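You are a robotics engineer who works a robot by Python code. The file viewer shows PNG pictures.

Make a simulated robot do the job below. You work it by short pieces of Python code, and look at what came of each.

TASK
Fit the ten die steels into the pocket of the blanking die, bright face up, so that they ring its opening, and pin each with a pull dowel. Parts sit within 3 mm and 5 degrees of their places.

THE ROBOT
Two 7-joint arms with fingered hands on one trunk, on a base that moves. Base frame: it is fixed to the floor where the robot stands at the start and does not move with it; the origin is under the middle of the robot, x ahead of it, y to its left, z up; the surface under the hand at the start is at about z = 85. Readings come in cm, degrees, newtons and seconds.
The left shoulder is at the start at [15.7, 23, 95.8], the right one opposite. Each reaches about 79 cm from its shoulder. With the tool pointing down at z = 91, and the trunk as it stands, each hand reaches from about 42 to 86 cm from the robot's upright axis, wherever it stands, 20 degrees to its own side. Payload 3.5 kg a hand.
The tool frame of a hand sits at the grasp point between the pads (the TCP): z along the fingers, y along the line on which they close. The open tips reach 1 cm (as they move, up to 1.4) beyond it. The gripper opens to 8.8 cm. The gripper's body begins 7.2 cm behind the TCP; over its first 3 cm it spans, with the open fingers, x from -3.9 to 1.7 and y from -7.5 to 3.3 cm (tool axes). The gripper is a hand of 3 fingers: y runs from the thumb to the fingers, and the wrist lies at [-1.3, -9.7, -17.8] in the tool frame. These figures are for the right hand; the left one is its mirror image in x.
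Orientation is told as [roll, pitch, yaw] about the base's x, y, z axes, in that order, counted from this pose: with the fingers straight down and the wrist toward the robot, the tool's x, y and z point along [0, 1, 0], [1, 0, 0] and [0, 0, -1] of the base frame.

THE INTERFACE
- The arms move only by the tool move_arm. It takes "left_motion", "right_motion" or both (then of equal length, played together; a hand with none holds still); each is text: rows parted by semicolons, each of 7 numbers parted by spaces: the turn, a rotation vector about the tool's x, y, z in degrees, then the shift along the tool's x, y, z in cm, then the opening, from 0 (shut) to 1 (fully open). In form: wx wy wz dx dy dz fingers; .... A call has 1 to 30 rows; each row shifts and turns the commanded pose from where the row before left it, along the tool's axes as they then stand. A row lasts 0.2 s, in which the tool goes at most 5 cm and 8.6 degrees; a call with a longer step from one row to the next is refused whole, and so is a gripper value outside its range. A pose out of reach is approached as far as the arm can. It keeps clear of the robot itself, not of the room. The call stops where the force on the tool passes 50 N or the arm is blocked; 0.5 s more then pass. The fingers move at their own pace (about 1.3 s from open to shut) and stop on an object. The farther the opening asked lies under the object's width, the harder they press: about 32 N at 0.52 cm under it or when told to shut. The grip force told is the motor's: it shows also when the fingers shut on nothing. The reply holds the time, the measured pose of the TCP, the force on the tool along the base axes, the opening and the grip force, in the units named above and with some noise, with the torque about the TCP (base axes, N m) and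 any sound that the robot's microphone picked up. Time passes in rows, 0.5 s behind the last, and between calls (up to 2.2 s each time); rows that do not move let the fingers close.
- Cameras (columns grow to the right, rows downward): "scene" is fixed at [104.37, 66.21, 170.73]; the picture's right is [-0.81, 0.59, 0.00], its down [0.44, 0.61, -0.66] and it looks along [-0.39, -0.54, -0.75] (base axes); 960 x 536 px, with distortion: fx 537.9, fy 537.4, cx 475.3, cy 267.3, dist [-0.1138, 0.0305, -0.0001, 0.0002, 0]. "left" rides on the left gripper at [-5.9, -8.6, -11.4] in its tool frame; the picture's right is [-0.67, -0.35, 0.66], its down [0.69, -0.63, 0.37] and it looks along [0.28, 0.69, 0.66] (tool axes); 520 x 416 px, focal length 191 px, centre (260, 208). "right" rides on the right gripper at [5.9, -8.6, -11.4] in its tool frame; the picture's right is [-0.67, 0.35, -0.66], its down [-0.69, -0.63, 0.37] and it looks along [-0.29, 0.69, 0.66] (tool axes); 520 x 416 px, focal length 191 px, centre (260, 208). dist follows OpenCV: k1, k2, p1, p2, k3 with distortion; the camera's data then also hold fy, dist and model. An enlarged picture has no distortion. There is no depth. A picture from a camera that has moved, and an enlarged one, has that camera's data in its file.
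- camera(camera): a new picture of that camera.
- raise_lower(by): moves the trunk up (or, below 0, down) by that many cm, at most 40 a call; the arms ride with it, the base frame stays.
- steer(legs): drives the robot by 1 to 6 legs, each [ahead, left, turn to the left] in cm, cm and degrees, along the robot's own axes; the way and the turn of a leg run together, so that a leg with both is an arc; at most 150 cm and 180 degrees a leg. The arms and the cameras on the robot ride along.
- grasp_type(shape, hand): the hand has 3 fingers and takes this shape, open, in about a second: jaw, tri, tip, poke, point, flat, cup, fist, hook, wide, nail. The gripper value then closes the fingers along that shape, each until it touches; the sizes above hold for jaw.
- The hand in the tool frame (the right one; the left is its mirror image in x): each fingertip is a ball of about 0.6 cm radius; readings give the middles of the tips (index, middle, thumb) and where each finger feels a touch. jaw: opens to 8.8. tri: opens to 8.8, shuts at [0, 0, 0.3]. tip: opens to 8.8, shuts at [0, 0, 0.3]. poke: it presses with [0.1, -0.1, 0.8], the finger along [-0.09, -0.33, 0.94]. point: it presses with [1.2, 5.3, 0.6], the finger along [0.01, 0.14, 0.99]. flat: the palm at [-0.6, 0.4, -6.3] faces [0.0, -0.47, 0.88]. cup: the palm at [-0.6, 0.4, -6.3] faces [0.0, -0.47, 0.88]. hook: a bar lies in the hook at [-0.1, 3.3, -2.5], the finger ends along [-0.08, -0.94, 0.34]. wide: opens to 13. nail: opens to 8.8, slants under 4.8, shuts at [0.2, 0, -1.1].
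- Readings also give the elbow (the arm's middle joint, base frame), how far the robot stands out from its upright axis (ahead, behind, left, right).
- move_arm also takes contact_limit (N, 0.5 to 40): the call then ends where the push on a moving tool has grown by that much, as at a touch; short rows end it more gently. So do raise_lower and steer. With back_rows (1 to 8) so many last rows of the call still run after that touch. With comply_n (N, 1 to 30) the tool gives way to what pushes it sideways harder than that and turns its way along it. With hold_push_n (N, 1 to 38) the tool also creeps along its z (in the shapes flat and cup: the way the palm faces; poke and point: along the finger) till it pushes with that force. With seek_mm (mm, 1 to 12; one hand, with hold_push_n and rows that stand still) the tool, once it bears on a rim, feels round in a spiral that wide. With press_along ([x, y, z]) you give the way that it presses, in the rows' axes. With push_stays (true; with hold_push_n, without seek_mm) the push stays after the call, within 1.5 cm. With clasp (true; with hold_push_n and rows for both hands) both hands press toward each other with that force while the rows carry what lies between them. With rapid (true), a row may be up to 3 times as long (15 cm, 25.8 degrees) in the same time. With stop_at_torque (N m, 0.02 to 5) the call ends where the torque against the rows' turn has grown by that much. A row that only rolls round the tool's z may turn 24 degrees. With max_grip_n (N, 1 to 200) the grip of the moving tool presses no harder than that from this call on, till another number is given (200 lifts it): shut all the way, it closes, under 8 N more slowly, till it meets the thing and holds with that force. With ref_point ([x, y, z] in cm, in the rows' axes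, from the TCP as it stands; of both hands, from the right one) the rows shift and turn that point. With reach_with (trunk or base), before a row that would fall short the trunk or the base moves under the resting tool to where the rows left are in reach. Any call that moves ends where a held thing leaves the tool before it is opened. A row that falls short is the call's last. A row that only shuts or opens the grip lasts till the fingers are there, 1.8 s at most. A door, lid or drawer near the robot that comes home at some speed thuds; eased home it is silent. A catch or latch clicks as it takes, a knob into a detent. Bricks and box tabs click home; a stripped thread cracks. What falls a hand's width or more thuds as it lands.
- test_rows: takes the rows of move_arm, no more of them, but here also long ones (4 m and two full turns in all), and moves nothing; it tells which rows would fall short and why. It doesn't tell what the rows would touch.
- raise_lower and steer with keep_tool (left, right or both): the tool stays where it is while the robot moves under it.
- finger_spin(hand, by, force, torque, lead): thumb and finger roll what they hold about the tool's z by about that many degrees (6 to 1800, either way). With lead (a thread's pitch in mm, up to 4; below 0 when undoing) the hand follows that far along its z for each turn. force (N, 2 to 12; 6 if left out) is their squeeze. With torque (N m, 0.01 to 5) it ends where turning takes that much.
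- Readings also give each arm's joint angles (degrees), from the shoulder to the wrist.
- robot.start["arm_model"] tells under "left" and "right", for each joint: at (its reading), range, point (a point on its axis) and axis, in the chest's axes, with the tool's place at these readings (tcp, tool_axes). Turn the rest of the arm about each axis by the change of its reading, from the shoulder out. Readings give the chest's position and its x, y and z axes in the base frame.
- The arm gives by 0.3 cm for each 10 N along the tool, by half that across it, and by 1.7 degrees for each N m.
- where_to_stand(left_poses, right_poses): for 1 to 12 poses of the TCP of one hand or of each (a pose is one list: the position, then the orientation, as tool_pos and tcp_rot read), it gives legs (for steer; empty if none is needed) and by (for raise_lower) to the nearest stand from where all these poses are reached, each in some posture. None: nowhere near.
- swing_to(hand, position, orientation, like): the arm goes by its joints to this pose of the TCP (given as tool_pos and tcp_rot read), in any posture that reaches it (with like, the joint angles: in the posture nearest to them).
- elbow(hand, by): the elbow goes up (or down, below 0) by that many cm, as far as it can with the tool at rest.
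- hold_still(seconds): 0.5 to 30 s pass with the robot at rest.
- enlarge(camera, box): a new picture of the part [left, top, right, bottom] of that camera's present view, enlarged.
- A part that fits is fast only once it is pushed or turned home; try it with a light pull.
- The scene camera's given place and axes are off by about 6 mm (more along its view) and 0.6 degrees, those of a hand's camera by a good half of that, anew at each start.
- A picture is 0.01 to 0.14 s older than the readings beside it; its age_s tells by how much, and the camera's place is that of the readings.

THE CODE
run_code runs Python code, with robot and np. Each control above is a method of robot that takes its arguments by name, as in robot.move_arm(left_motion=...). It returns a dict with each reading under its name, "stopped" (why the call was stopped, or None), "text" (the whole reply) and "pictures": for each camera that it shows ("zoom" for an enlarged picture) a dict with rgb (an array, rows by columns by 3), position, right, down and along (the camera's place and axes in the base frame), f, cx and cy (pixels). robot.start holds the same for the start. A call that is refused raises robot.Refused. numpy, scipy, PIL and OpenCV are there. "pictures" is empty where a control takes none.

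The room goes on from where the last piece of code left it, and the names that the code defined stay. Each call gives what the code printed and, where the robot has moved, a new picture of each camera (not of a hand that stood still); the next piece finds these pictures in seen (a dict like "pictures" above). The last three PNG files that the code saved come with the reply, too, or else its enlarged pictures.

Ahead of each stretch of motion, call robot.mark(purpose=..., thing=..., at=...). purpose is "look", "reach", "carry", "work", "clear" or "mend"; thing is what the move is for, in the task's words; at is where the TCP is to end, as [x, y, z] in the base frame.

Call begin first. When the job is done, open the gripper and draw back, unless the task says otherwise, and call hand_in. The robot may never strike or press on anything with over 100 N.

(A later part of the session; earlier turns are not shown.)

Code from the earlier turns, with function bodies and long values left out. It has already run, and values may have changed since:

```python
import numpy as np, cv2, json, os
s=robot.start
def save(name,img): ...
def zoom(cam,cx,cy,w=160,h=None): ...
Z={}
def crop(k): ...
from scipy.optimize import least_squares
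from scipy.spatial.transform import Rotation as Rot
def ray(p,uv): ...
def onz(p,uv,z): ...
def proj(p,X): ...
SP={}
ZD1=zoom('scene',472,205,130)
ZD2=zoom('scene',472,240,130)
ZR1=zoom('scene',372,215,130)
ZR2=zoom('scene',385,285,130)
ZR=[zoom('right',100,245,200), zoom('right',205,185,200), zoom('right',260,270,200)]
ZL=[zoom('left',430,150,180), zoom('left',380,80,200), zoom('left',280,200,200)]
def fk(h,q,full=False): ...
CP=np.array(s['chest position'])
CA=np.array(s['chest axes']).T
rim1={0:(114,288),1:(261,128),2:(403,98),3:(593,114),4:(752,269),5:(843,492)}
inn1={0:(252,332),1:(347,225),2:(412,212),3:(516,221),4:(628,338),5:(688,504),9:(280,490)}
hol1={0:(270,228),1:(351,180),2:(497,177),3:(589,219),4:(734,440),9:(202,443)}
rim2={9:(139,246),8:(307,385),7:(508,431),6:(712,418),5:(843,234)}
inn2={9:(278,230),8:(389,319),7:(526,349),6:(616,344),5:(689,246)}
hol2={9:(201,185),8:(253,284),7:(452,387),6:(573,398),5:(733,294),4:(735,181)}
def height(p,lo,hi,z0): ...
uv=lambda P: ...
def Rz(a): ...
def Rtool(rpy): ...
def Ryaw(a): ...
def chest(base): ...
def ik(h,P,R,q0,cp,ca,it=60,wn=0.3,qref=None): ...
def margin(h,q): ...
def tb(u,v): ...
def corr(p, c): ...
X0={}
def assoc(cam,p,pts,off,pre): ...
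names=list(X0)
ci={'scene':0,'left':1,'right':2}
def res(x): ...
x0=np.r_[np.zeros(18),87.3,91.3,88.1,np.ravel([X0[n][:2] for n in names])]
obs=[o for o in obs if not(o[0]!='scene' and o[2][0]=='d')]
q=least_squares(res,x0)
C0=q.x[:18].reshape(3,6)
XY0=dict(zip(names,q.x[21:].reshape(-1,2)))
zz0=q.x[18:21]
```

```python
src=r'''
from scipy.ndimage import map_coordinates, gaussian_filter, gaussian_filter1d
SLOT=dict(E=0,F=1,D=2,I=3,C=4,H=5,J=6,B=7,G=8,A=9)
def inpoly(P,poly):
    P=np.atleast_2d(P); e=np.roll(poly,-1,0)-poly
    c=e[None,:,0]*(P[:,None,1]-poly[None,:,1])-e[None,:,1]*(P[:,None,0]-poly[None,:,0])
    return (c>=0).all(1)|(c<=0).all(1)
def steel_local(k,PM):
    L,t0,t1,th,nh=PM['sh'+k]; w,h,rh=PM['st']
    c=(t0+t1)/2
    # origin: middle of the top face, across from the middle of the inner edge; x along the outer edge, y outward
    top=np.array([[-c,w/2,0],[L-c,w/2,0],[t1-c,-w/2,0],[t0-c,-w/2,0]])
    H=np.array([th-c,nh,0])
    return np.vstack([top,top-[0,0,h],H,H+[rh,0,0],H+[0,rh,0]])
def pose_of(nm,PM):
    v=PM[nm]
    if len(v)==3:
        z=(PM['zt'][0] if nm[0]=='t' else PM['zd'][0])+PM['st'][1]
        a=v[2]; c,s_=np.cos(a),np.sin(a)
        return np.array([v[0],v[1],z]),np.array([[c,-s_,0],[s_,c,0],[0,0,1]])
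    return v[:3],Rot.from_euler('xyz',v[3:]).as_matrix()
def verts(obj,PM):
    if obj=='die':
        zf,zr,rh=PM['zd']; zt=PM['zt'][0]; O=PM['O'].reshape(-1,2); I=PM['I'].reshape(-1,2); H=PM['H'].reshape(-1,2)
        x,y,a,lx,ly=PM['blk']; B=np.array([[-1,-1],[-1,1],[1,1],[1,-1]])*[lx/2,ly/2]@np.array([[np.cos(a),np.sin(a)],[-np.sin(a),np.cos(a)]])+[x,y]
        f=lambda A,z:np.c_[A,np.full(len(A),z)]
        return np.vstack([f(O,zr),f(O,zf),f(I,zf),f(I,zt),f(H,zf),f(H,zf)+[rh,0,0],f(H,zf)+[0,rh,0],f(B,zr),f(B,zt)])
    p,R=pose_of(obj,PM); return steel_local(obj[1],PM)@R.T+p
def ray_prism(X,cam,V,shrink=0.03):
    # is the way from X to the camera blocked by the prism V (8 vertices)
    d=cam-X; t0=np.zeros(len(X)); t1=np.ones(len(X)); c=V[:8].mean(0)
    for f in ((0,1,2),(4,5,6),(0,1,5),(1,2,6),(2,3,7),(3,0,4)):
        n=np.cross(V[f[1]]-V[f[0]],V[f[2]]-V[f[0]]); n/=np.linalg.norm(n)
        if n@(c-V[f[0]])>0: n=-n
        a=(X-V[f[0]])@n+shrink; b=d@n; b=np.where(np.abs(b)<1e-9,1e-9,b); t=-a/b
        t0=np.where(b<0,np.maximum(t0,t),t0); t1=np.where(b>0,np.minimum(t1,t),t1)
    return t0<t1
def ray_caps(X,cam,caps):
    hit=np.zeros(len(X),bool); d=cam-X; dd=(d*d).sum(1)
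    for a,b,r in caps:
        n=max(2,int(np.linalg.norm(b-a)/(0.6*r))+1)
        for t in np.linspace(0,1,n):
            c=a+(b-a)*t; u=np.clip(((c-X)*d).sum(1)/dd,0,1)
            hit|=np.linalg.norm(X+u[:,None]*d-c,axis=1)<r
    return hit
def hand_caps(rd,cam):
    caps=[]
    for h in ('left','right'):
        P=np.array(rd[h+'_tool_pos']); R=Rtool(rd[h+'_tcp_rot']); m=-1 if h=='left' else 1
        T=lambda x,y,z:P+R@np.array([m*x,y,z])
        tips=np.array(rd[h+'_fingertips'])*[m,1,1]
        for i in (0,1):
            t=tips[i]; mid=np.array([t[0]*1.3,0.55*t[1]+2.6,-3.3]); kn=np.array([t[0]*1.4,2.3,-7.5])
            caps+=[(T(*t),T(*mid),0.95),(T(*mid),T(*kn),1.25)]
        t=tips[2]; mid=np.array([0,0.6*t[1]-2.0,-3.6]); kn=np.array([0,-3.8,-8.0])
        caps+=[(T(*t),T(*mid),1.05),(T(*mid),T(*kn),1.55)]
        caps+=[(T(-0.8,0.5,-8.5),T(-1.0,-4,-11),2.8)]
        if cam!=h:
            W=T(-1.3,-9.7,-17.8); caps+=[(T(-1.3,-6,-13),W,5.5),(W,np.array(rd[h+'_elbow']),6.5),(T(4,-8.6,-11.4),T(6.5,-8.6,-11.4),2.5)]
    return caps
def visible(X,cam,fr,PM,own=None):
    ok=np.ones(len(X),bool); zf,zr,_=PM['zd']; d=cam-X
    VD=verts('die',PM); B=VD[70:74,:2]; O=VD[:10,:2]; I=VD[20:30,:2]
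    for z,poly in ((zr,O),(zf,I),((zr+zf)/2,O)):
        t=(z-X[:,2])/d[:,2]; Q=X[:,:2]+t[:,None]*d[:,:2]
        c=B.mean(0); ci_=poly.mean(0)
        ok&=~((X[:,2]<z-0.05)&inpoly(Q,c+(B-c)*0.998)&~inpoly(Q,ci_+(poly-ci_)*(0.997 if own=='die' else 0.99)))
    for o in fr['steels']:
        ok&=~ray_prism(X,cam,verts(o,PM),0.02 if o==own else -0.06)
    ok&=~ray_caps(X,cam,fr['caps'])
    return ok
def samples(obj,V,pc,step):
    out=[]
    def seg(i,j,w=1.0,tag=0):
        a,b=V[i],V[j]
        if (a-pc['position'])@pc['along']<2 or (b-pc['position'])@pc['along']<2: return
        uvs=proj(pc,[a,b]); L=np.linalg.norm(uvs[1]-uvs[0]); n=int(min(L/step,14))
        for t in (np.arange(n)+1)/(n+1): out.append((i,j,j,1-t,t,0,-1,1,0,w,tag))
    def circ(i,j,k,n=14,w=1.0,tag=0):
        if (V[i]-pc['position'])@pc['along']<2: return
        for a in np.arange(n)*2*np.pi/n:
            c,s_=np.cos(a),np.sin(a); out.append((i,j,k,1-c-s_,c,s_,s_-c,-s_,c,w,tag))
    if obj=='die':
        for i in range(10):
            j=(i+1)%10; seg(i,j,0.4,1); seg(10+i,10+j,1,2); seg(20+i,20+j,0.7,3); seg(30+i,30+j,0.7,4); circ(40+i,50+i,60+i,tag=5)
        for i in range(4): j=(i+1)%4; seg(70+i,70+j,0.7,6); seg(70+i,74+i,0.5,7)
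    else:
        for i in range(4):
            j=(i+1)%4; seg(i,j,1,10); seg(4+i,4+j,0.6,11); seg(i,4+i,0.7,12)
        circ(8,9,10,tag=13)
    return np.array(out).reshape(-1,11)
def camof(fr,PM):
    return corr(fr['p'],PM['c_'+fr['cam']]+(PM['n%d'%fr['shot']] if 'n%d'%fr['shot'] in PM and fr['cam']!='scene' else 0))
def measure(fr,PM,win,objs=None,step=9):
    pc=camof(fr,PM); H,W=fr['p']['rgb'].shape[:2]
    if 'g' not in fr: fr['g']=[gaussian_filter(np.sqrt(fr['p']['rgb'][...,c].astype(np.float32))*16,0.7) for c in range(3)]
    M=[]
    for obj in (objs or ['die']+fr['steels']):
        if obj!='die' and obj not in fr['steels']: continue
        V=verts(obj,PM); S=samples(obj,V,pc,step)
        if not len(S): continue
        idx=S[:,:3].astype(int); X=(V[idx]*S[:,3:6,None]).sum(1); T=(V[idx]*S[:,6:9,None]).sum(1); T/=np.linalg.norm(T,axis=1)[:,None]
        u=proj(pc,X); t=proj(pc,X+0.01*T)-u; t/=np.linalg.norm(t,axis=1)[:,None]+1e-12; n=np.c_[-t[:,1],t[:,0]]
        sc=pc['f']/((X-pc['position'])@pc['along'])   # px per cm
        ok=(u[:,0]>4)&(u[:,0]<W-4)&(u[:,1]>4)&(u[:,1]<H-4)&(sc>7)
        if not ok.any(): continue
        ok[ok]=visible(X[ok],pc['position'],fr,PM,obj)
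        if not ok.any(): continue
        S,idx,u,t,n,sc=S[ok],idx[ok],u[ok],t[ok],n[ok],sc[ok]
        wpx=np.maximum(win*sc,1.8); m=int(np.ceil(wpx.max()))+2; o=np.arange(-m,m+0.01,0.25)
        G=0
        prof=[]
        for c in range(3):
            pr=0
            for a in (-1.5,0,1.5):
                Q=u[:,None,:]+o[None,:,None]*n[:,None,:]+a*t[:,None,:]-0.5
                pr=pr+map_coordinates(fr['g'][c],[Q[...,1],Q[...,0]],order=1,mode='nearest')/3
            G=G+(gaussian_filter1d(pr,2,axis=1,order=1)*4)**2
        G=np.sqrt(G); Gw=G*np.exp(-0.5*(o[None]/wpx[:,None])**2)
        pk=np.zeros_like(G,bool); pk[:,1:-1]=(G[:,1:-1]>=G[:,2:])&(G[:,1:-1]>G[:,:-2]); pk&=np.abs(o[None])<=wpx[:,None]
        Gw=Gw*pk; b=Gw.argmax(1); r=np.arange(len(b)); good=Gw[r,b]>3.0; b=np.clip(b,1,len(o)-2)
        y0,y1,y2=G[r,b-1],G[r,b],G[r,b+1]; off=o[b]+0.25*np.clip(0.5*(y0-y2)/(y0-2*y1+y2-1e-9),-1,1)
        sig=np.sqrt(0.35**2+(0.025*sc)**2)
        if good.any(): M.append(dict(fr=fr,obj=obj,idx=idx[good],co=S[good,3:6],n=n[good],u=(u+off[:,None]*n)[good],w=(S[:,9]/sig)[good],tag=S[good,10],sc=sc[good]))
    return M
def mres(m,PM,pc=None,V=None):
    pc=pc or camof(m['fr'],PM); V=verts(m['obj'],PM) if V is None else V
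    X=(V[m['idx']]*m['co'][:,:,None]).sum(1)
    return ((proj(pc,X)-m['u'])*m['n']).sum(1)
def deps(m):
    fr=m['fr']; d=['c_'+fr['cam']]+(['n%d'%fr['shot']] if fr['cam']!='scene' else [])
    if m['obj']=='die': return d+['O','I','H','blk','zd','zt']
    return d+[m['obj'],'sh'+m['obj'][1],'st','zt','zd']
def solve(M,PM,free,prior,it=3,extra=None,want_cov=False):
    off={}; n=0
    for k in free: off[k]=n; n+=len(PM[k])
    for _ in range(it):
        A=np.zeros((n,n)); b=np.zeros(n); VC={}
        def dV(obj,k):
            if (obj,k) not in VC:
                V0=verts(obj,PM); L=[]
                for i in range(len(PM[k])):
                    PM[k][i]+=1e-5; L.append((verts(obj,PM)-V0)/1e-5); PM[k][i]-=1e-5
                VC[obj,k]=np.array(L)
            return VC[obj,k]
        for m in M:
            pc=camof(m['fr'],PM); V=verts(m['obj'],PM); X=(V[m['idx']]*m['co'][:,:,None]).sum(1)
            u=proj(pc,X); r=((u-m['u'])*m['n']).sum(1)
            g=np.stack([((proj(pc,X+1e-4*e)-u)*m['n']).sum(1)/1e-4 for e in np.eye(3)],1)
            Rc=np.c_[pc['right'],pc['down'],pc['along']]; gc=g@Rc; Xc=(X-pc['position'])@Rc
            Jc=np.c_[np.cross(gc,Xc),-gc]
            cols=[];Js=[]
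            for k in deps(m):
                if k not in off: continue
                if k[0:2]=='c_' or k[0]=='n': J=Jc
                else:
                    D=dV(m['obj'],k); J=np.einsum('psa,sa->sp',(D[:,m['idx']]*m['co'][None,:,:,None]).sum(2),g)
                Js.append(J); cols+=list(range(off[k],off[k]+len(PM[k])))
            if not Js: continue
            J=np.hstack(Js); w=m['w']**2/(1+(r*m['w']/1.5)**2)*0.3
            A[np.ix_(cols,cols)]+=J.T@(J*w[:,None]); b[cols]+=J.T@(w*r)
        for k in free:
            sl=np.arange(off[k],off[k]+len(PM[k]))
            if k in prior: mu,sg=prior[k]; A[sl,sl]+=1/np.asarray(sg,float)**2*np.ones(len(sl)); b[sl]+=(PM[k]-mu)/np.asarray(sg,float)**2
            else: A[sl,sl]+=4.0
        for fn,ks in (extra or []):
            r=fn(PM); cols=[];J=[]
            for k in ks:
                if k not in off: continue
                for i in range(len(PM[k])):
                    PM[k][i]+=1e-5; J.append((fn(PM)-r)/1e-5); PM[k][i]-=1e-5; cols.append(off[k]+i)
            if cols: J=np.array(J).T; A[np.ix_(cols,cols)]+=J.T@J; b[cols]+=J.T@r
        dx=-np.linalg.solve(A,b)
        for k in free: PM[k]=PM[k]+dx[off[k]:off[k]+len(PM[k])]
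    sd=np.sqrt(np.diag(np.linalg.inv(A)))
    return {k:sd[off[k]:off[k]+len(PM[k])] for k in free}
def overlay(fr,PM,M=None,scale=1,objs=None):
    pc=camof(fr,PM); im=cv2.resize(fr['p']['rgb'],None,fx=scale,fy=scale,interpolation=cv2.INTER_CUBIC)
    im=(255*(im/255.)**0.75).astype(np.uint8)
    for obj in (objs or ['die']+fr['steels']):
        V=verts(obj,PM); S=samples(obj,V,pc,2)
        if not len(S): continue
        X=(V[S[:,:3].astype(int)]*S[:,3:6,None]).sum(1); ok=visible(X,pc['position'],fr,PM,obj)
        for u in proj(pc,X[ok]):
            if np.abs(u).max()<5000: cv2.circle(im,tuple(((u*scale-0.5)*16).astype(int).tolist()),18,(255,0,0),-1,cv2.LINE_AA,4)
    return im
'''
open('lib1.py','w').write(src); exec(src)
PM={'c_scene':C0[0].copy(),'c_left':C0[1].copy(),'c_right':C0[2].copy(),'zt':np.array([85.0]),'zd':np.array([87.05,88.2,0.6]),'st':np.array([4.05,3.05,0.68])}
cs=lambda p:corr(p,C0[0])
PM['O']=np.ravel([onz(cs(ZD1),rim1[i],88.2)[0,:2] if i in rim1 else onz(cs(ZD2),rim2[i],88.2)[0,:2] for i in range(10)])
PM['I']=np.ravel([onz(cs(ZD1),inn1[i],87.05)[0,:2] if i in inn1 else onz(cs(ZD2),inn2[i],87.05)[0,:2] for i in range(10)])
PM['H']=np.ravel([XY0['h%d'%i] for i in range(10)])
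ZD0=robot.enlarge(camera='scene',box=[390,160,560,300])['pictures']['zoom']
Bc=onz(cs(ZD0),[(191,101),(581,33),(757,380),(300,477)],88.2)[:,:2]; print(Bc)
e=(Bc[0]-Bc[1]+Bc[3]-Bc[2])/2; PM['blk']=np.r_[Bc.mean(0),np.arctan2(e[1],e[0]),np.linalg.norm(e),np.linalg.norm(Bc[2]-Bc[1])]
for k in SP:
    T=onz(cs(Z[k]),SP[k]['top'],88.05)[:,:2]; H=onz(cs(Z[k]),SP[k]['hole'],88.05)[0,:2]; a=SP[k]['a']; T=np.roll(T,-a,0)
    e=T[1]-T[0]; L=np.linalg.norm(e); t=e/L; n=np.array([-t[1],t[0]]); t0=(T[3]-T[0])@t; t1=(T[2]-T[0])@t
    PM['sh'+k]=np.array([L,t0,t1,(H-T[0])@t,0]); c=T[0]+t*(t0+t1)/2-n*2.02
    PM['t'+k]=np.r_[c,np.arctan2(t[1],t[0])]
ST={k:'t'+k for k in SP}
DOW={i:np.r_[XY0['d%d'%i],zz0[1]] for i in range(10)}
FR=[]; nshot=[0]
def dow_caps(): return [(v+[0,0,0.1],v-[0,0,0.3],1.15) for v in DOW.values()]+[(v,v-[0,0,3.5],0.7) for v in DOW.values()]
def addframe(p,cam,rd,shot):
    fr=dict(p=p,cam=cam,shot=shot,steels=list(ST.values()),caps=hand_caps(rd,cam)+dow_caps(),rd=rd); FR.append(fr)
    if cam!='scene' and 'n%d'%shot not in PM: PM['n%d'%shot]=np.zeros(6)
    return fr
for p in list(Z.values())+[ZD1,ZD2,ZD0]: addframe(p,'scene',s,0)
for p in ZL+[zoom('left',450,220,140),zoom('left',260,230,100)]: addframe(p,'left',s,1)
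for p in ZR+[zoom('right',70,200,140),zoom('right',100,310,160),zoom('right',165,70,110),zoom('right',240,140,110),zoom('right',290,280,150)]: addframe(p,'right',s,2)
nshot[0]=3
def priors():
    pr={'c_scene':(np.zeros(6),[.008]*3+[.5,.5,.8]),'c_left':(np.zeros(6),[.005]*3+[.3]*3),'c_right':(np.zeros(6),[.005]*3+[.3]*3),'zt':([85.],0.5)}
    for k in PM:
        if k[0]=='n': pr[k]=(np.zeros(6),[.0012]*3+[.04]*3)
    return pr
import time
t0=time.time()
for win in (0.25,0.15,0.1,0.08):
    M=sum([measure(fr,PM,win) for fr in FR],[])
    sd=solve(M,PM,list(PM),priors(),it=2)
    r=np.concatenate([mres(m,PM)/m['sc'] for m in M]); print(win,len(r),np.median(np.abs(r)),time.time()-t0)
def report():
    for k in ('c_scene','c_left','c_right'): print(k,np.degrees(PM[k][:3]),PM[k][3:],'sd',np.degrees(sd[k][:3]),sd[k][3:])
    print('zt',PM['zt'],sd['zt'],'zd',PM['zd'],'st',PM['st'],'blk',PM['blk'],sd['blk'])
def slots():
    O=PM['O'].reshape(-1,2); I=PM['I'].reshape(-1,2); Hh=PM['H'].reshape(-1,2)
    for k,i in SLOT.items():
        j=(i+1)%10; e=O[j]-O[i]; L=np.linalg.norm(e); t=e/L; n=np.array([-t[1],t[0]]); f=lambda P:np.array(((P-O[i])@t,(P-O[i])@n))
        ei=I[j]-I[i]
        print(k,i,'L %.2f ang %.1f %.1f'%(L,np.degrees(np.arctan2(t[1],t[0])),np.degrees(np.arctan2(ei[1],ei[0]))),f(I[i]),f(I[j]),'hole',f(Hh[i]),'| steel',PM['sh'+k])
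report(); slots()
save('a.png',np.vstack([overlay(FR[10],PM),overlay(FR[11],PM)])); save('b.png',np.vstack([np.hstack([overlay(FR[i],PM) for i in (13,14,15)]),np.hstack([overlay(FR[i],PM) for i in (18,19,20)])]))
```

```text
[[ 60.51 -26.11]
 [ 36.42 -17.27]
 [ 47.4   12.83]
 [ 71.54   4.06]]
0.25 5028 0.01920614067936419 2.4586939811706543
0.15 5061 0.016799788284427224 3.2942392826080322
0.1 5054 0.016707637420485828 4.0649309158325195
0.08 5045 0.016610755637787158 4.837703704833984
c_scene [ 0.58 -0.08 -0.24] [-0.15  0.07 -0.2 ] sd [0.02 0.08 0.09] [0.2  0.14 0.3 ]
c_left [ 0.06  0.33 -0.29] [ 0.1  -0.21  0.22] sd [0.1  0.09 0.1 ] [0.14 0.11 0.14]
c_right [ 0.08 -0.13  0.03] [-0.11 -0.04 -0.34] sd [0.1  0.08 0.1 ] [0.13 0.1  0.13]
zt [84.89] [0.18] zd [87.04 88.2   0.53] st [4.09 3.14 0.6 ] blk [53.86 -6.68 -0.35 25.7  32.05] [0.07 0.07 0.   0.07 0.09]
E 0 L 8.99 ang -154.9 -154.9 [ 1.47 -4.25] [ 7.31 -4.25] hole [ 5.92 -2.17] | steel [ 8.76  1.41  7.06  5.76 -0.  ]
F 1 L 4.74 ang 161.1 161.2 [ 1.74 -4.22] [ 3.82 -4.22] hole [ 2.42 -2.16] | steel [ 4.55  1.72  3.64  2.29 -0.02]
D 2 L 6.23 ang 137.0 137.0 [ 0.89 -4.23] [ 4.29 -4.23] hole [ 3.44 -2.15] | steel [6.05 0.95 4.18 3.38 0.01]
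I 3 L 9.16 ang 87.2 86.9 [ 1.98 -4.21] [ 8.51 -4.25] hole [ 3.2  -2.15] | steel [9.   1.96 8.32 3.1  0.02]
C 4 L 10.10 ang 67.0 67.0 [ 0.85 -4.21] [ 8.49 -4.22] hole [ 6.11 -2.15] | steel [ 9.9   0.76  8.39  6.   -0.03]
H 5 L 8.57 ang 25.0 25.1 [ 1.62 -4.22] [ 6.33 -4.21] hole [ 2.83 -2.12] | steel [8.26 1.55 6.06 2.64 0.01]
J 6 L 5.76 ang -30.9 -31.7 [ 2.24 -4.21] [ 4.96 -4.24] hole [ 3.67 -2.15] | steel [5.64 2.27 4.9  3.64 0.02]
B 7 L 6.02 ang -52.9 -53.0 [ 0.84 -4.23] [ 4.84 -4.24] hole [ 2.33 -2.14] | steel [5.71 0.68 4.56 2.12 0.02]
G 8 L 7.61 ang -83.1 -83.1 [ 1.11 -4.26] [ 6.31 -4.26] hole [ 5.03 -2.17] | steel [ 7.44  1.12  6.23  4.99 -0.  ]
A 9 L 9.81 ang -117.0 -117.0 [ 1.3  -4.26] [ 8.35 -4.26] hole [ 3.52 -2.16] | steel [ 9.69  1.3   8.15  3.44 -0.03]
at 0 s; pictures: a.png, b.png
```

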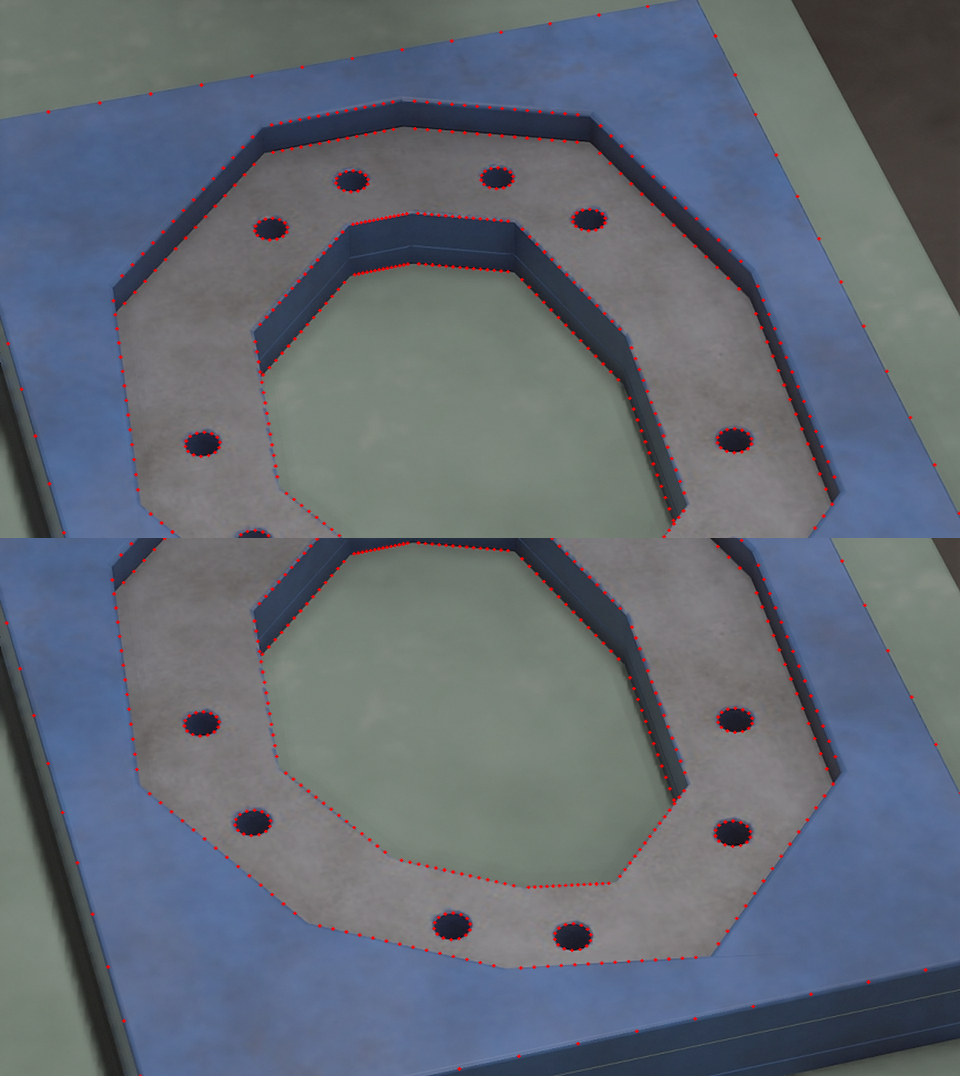

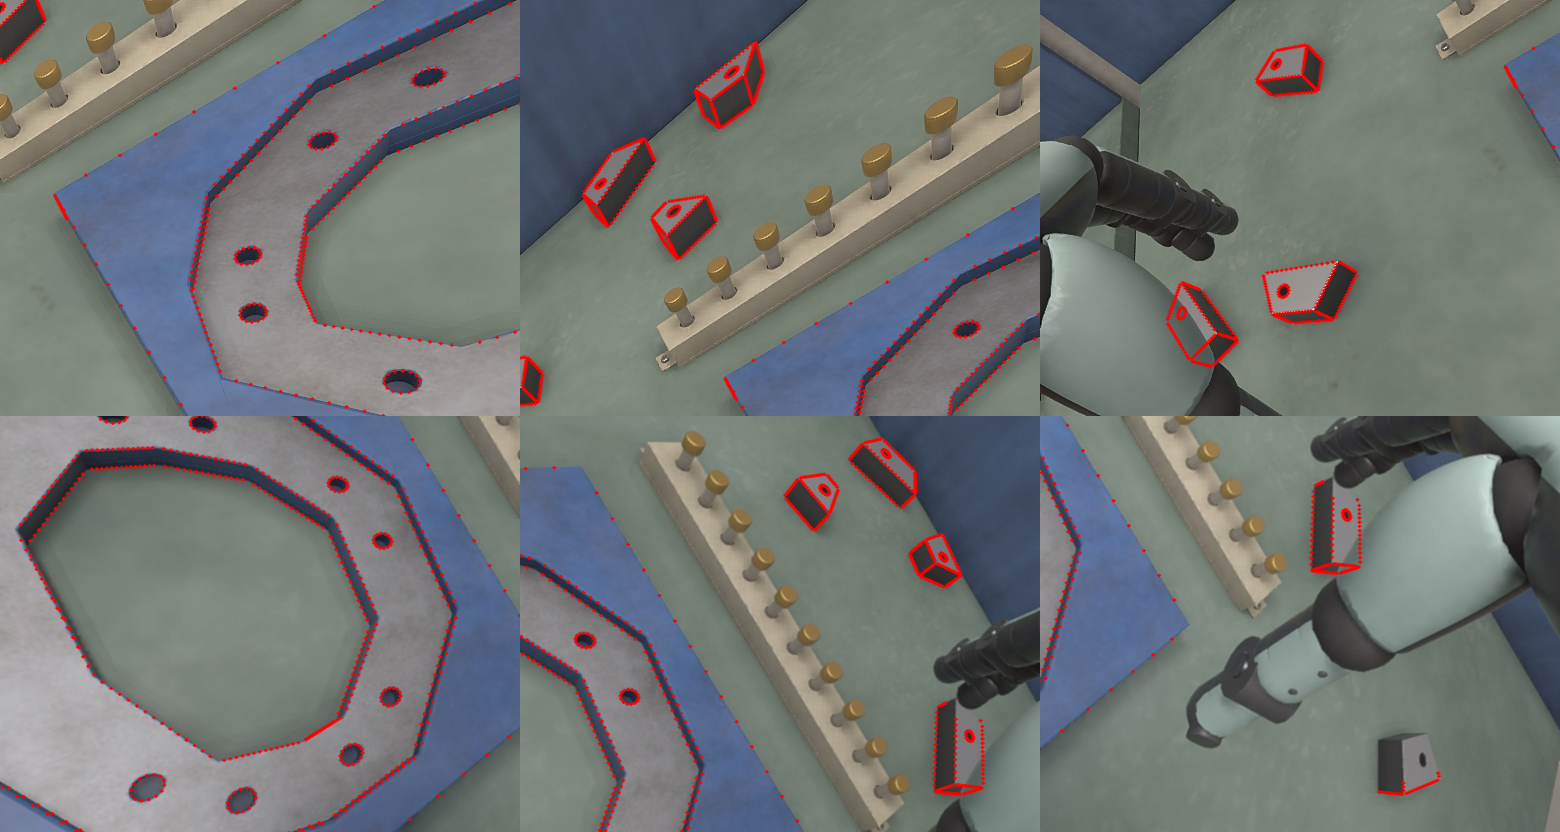

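```python
src=r'''
def slot_pose(k,PM):
    # pose (x,y,angle) of steel k at its place: hole on hole, edges parallel
    i=SLOT[k]; j=(i+1)%10; O=PM['O'].reshape(-1,2); I=PM['I'].reshape(-1,2); H=PM['H'].reshape(-1,2)[i]
    e=(O[j]-O[i]); ei=I[j]-I[i]; e=e*np.linalg.norm(e)+0.5*ei*np.linalg.norm(ei); t=e/np.linalg.norm(e); n=np.array([-t[1],t[0]])
    h=steel_local(k,PM)[8]
    return np.r_[H-t*h[0],np.arctan2(t[1],t[0])]
def rows_between(poses,ops):
    out=[]
    for (p0,r0),(p1,r1),o in zip(poses[:-1],poses[1:],ops):
        w=np.degrees(Rot.from_matrix(r0.T@r1).as_rotvec()); d=r0.T@(p1-p0)
        out.append(' '.join('%.4f'%x for x in (*w,*d,o)))
    return '; '.join(out)
def coarse(wps,maxang=45):
    # wps: (x,y,z,yaw)
    out=[(np.array(wps[0][:3],float),Ryaw(wps[0][3]))]
    for a,b in zip(wps[:-1],wps[1:]):
        a=np.array(a,float); b=np.array(b,float); n=max(1,int(np.ceil(abs(b[3]-a[3])/maxang)))
        for i in range(1,n+1):
            c=a+(b-a)*i/n; out.append((c[:3],Ryaw(c[3])))
    return out
def wrap(a): return (a+180)%360-180
'''
open('lib2.py','w').write(src); exec(src)
def tobase(w,base):
    p=Rz(-base[2])@(np.array(w[:3],float)-[base[0],base[1],0]); return [*p,w[3]-base[2]]
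def test_local(h,wps,mirror=False):
    hh=h
    if mirror: hh='right' if h=='left' else 'left'; wps=[[w[0],-w[1],w[2],-w[3]] for w in wps]
    oh='right' if hh=='left' else 'left'
    st=[*s[hh+'_tool_pos'],0]; ps=coarse([st]+wps); n=len(ps)-1
    sg=1 if oh=='left' else -1
    other='; '.join(['0 0 0 %d -8 0 1'%(sg*22)]+['0 0 0 0 0 0 1']*(n-1))
    r=robot.test_rows(**{hh+'_motion':rows_between(ps,[1]*n),oh+'_motion':other})
    return r.get(hh+' hand would fall short'),n
for k in SLOT:
    a=np.degrees(PM['t'+k][2])+90; sp=slot_pose(k,PM); b=np.degrees(sp[2])+90
    print(k,'pick uv',uv(PM['t'+k])[0],'out %.0f'%wrap(a+20),'place uv',uv(sp)[0],'out %.0f'%wrap(b+20))
t0=time.time()
for x in (60,50,45,40,35,30):
  for yaw in (0,-90,-180,-250):
    r,n=test_local('right',[[55,-15,100,yaw],[x,0,100,yaw],[x,0,90,yaw]]); print(x,yaw,n,(r or 'ok')[:130])
print(time.time()-t0)
```

```text
E pick uv [103.    27.67] out -149 place uv [57.51  3.54] out -45
F pick uv [88.  25.1] out -164 place uv [52.95  0.86] out -89
D pick uv [101.66  14.76] out -10 place uv [49.48  1.68] out -113
I pick uv [56.8  63.84] out -58 place uv [45.83  6.74] out -163
C pick uv [86.93 -6.61] out 134 place uv [45.   14.42] out 177
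H pick uv [55.46 50.55] out -16 place uv [47.45 21.27] out 135
J pick uv [45.57 66.66] out -59 place uv [52.33 23.2 ] out 79
B pick uv [ 78.73 -28.19] out -123 place uv [56.06 21.57] out 57
G pick uv [83.22 46.76] out 145 place uv [59.65 17.35] out 27
A pick uv [ 46.34 -28.65] out 80 place uv [60.61 10.36] out -7
60 0 3 ok
60 -90 4 row 3 (row 3: the arm would meet the robot's body; short by 0.4 cm and 0.0 degrees; another posture of the arm reaches the last po
60 -180 6 row 3, 4, 5, 6 (row 3: joint 1, 6 at its end (1 is at the shoulder); short by 2.2 cm and 38.0 degrees; no clear posture reaches th
60 -250 8 row 3, 4, 5, 6, 7, 8 (row 3: joint 1, 6 at its end (1 is at the shoulder); short by 1.8 cm and 42.0 degrees; another posture of th
50 0 3 ok
50 -90 4 ok
50 -180 6 row 3, 4, 5 (row 3: joint 1, 6 at its end (1 is at the shoulder); short by 2.2 cm and 38.0 degrees; another posture of the arm rea
50 -250 8 row 3, 4, 5, 6, 7, 8 (row 3: joint 1, 6 at its end (1 is at the shoulder); short by 1.8 cm and 42.0 degrees; another posture of th
45 0 3 row 2, 3 (row 2: the arm would meet the robot's body; short by 2.7 cm and 0.0 degrees; another posture of the arm reaches the last
45 -90 4 ok
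45 -180 6 row 3, 4, 5 (row 3: joint 1, 6 at its end (1 is at the shoulder); short by 2.2 cm and 38.0 degrees; another posture of the arm rea
45 -250 8 row 3, 4, 5, 6, 7, 8 (row 3: joint 1, 6 at its end (1 is at the shoulder); short by 1.8 cm and 42.0 degrees; another posture of th
40 0 3 row 2, 3 (row 2: the arm would meet the robot's body; short by 8.3 cm and 0.0 degrees; the last pose is in reach with the trunk mo
40 -90 4 ok
40 -180 6 row 3, 4, 5 (row 3: joint 1, 6 at its end (1 is at the shoulder); short by 2.2 cm and 38.0 degrees; another posture of the arm rea
40 -250 8 row 3, 4, 5, 6, 7 (row 3: joint 1, 6 at its end (1 is at the shoulder); short by 1.8 cm and 42.0 degrees; another posture of the a
35 0 3 row 2, 3 (row 2: the arm would meet the robot's body; short by 13.0 cm and 0.0 degrees; the last pose is in reach with the trunk m
35 -90 4 row 3, 4 (row 3: the arm would meet the robot's body; short by 5.4 cm and 0.0 degrees; another posture of the arm reaches the last
35 -180 6 row 3, 4, 5 (row 3: joint 1, 6 at its end (1 is at the shoulder); short by 2.2 cm and 38.0 degrees; another posture of the arm rea
35 -250 8 row 3, 4, 5, 6, 7, 8 (row 3: joint 1, 6 at its end (1 is at the shoulder); short by 1.8 cm and 42.0 degrees; another posture of th
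30 0 3 row 2, 3 (row 2: the arm would meet the robot's body; short by 17.6 cm and 0.0 degrees; the last pose is in reach with the trunk m
30 -90 4 row 3, 4 (row 3: the arm would meet the robot's body; short by 10.7 cm and 0.0 degrees; the last pose is in reach with the trunk m
30 -180 6 row 3, 4, 5 (row 3: joint 1, 6 at its end (1 is at the shoulder); short by 2.2 cm and 38.0 degrees; another posture of the arm rea
30 -250 8 row 3, 4, 5, 6, 7, 8 (row 3: joint 1, 6 at its end (1 is at the shoulder); short by 1.8 cm and 42.0 degrees; another posture of th
15.941840887069702
at 0 s; pictures: scene
```

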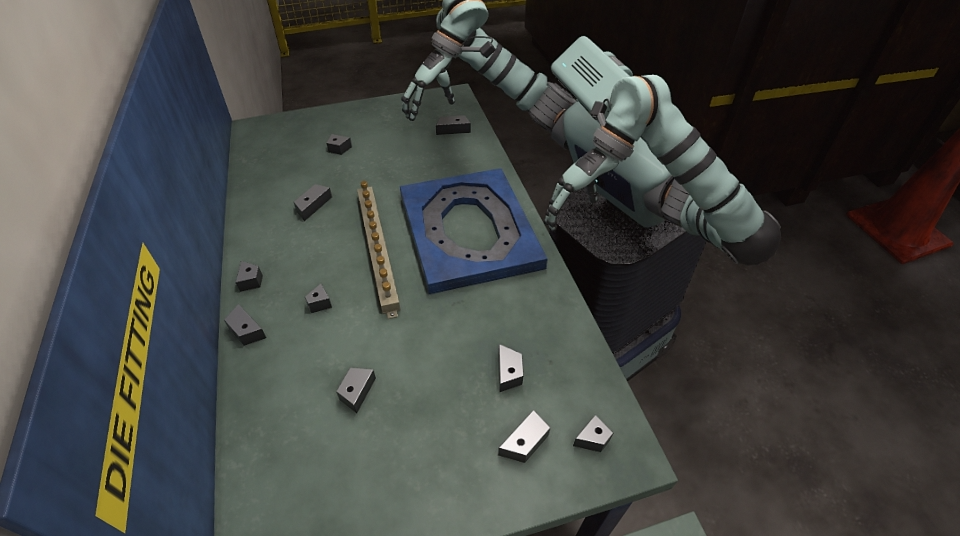

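```python
z7=zoom('scene',600,130,400)
save('a.png',(255*(z7['rgb']/255.)**0.7).astype(np.uint8))
for w in ([[55,-15,100,0],[40,0,100,0],[40,0,90,0]],[[55,-15,100,-90],[35,0,100,-90],[35,0,90,-90]],[[55,-15,100,-180],[50,-15,90,-180]],[[55,-15,100,90],[50,-15,90,90]],[[55,-15,100,135],[50,-15,90,135]],[[50,-20,95,-90],[45,-20,90,-180]]):
    print(w,test_local('right',w))
```

```text
[[55, -15, 100, 0], [40, 0, 100, 0], [40, 0, 90, 0]] ("row 2, 3 (row 2: the arm would meet the robot's body; short by 8.3 cm and 0.0 degrees; the last pose is in reach with the trunk moved by 5.0 cm; with reach_with the robot looks for a place from which the rows are in reach)", 3)
[[55, -15, 100, -90], [35, 0, 100, -90], [35, 0, 90, -90]] ("row 3, 4 (row 3: the arm would meet the robot's body; short by 5.4 cm and 0.0 degrees; another posture of the arm reaches the last pose; with reach_with the robot looks for a place from which the rows are in reach)", 4)
[[55, -15, 100, -180], [50, -15, 90, -180]] ('row 3, 4, 5 (row 3: joint 1, 6 at its end (1 is at the shoulder); short by 2.2 cm and 38.0 degrees; another posture of the arm reaches the last pose; with reach_with the robot looks for a place from which the rows are in reach)', 5)
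[[55, -15, 100, 90], [50, -15, 90, 90]] ('row 1, 2, 3 (row 1: joint 1, 7 at its end (1 is at the shoulder); short by 3.6 cm and 28.0 degrees; another posture of the arm reaches the last pose; with reach_with the robot looks for a place from which the rows are in reach)', 3)
[[55, -15, 100, 135], [50, -15, 90, 135]] ('row 1, 2, 3, 4 (row 1: joint 1, 7 at its end (1 is at the shoulder); short by 2.6 cm and 30.0 degrees; another posture of the arm reaches the last pose; with reach_with the robot looks for a place from which the rows are in reach)', 4)
[[50, -20, 95, -90], [45, -20, 90, -180]] (None, 4)
at 0 s; pictures: scene, a.png
```

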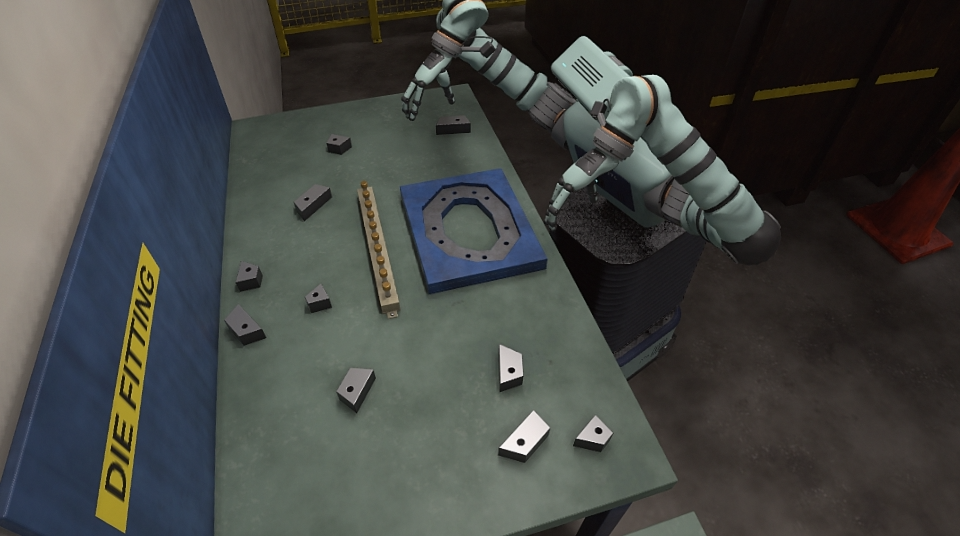

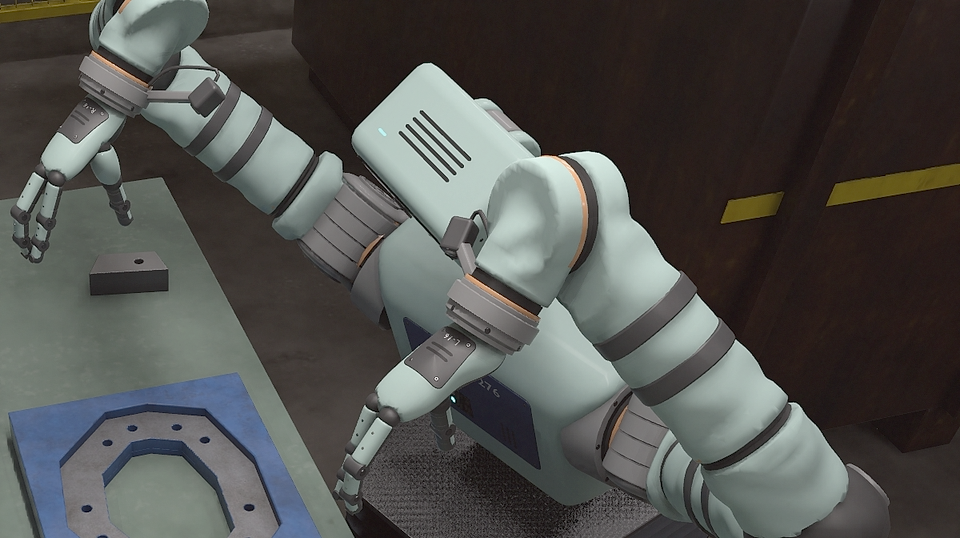

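```python
for nm,px in (('vent',(435,145)),):
    d=ray(z7,px)[0]; P=z7['position']+d*(0-z7['position'][1])/d[1]; print(nm,P,(P-CP)@CA)
d=ray(z7,(355,140))[0]
for y in (-9,-11,-13): P=z7['position']+d*(y-z7['position'][1])/d[1]; print(P,(P-CP)@CA)
d=ray(z7,(428,65))[0]
for y in (-9,-11,-13): P=z7['position']+d*(y-z7['position'][1])/d[1]; print(P,(P-CP)@CA)
def pp(k,flip):
    a=np.degrees(PM['t'+k][2])+90+180*flip; sp=slot_pose(k,PM); b=np.degrees(sp[2])+90+180*flip
    return [*PM['t'+k][:2],87.8,wrap(a)],[*sp[:2],90,wrap(b)]
opts=[('A','right',0),('B','right',1),('C','right',1),('H','left',0),('H','left',1),('H','right',0),('I','left',0),('I','left',1),('J','left',0),('G','left',1),('F','right',1),('E','right',1),('D','left',0)]
for k,h,f in opts:
    a,b=pp(k,f)
    T=lambda w:[float(x) for x in (*w[:3],0,0,w[3])]
    print(k,h,f,round(a[3]),round(b[3]),[robot.where_to_stand(**{h+'_poses':[T(w) for w in ws]})['text'].replace('\n',' ') for ws in ([a],[b],[a,b])])
```

```text
vent [ 29.18   0.   118.6 ] [ 7.38 -0.   29.68]
[ 29.91  -9.   115.43] [ 9.37 -9.   27.11]
[ 27.93 -11.   113.96] [  8.19 -11.    24.94]
[ 25.95 -13.   112.49] [  7.01 -13.    22.78]
[ 21.73  -9.   120.15] [-0.03 -9.   27.97]
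[ 19.54 -11.   118.8 ] [ -1.46 -11.    25.83]
[ 17.34 -13.   117.46] [ -2.9  -13.    23.68]
A right 0 60 -27 ['legs: [] by: 0.0', 'legs: [] by: 0.0', 'legs: [] by: 0.0']
B right 1 37 -143 ['legs: [[7.5, -7.5, 0.0]] by: 0.0', 'legs: [[15.0, 7.5, 0.0]] by: 0.0', 'legs: [[22.5, 0.0, 0.0]] by: 10.0']
C right 1 -66 -23 ['legs: [[15.0, 7.5, 0.0]] by: 0.0', 'legs: [] by: 0.0', 'legs: [[7.5, -7.5, 0.0], [0.0, 0.0, 30.0]] by: 0.0']
H left 0 -36 115 ['legs: [[7.5, 0.0, 0.0]] by: 0.0', 'legs: [[7.5, 0.0, 0.0]] by: 0.0', 'legs: [[7.5, 0.0, 0.0]] by: 0.0']
H left 1 144 -65 ['legs: [[15.0, 7.5, 0.0]] by: 0.0', 'legs: [] by: 0.0', 'legs: [[15.0, 7.5, 0.0]] by: 0.0']
H right 0 -36 115 ['legs: [[15.0, 22.5, 0.0]] by: 0.0', 'legs: [] by: 0.0', 'legs: [[15.0, 22.5, 0.0]] by: 0.0']
I left 0 -78 177 ['legs: [[15.0, 15.0, 0.0]] by: 0.0', 'legs: [[0.0, 0.0, -15.0]] by: 0.0', 'legs: [[15.0, 7.5, 0.0], [0.0, 0.0, -15.0]] by: 0.0']
I left 1 102 -3 ['legs: [[15.0, 7.5, 0.0]] by: 0.0', 'legs: [] by: 0.0', 'legs: [[15.0, 0.0, 0.0], [0.0, 0.0, -15.0]] by: 10.0']
J left 0 -79 59 ['legs: [[15.0, 7.5, 0.0]] by: 0.0', 'legs: [] by: 0.0', 'legs: [[15.0, 7.5, 0.0]] by: 0.0']
G left 1 -55 -173 ['legs: [[22.5, 15.0, 0.0], [0.0, 0.0, -15.0]] by: 0.0', 'legs: [[7.5, -7.5, 0.0], [0.0, 0.0, -15.0]] by: 0.0', 'legs: [[30.0, 7.5, 0.0], [0.0, 0.0, -15.0]] by: 10.0']
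F right 1 -4 71 ['legs: [[15.0, 15.0, 0.0], [0.0, 0.0, 15.0]] by: 0.0', 'legs: [] by: 0.0', 'legs: [[15.0, 15.0, 0.0], [0.0, 0.0, 15.0]] by: 0.0']
E right 1 11 115 ['legs: [[37.5, 30.0, 0.0], [0.0, 0.0, 15.0]] by: 10.0', 'legs: [] by: 0.0', 'legs: [[37.5, 30.0, 0.0], [0.0, 0.0, 15.0]] by: 10.0']
D left 0 -30 -133 ['legs: [[22.5, 7.5, 0.0], [0.0, 0.0, -90.0]] by: 10.0', 'legs: [[7.5, 0.0, 0.0]] by: 0.0', 'legs: [[22.5, 15.0, 0.0], [0.0, 0.0, -60.0]] by: 10.0']
at 0 s; pictures: scene
```

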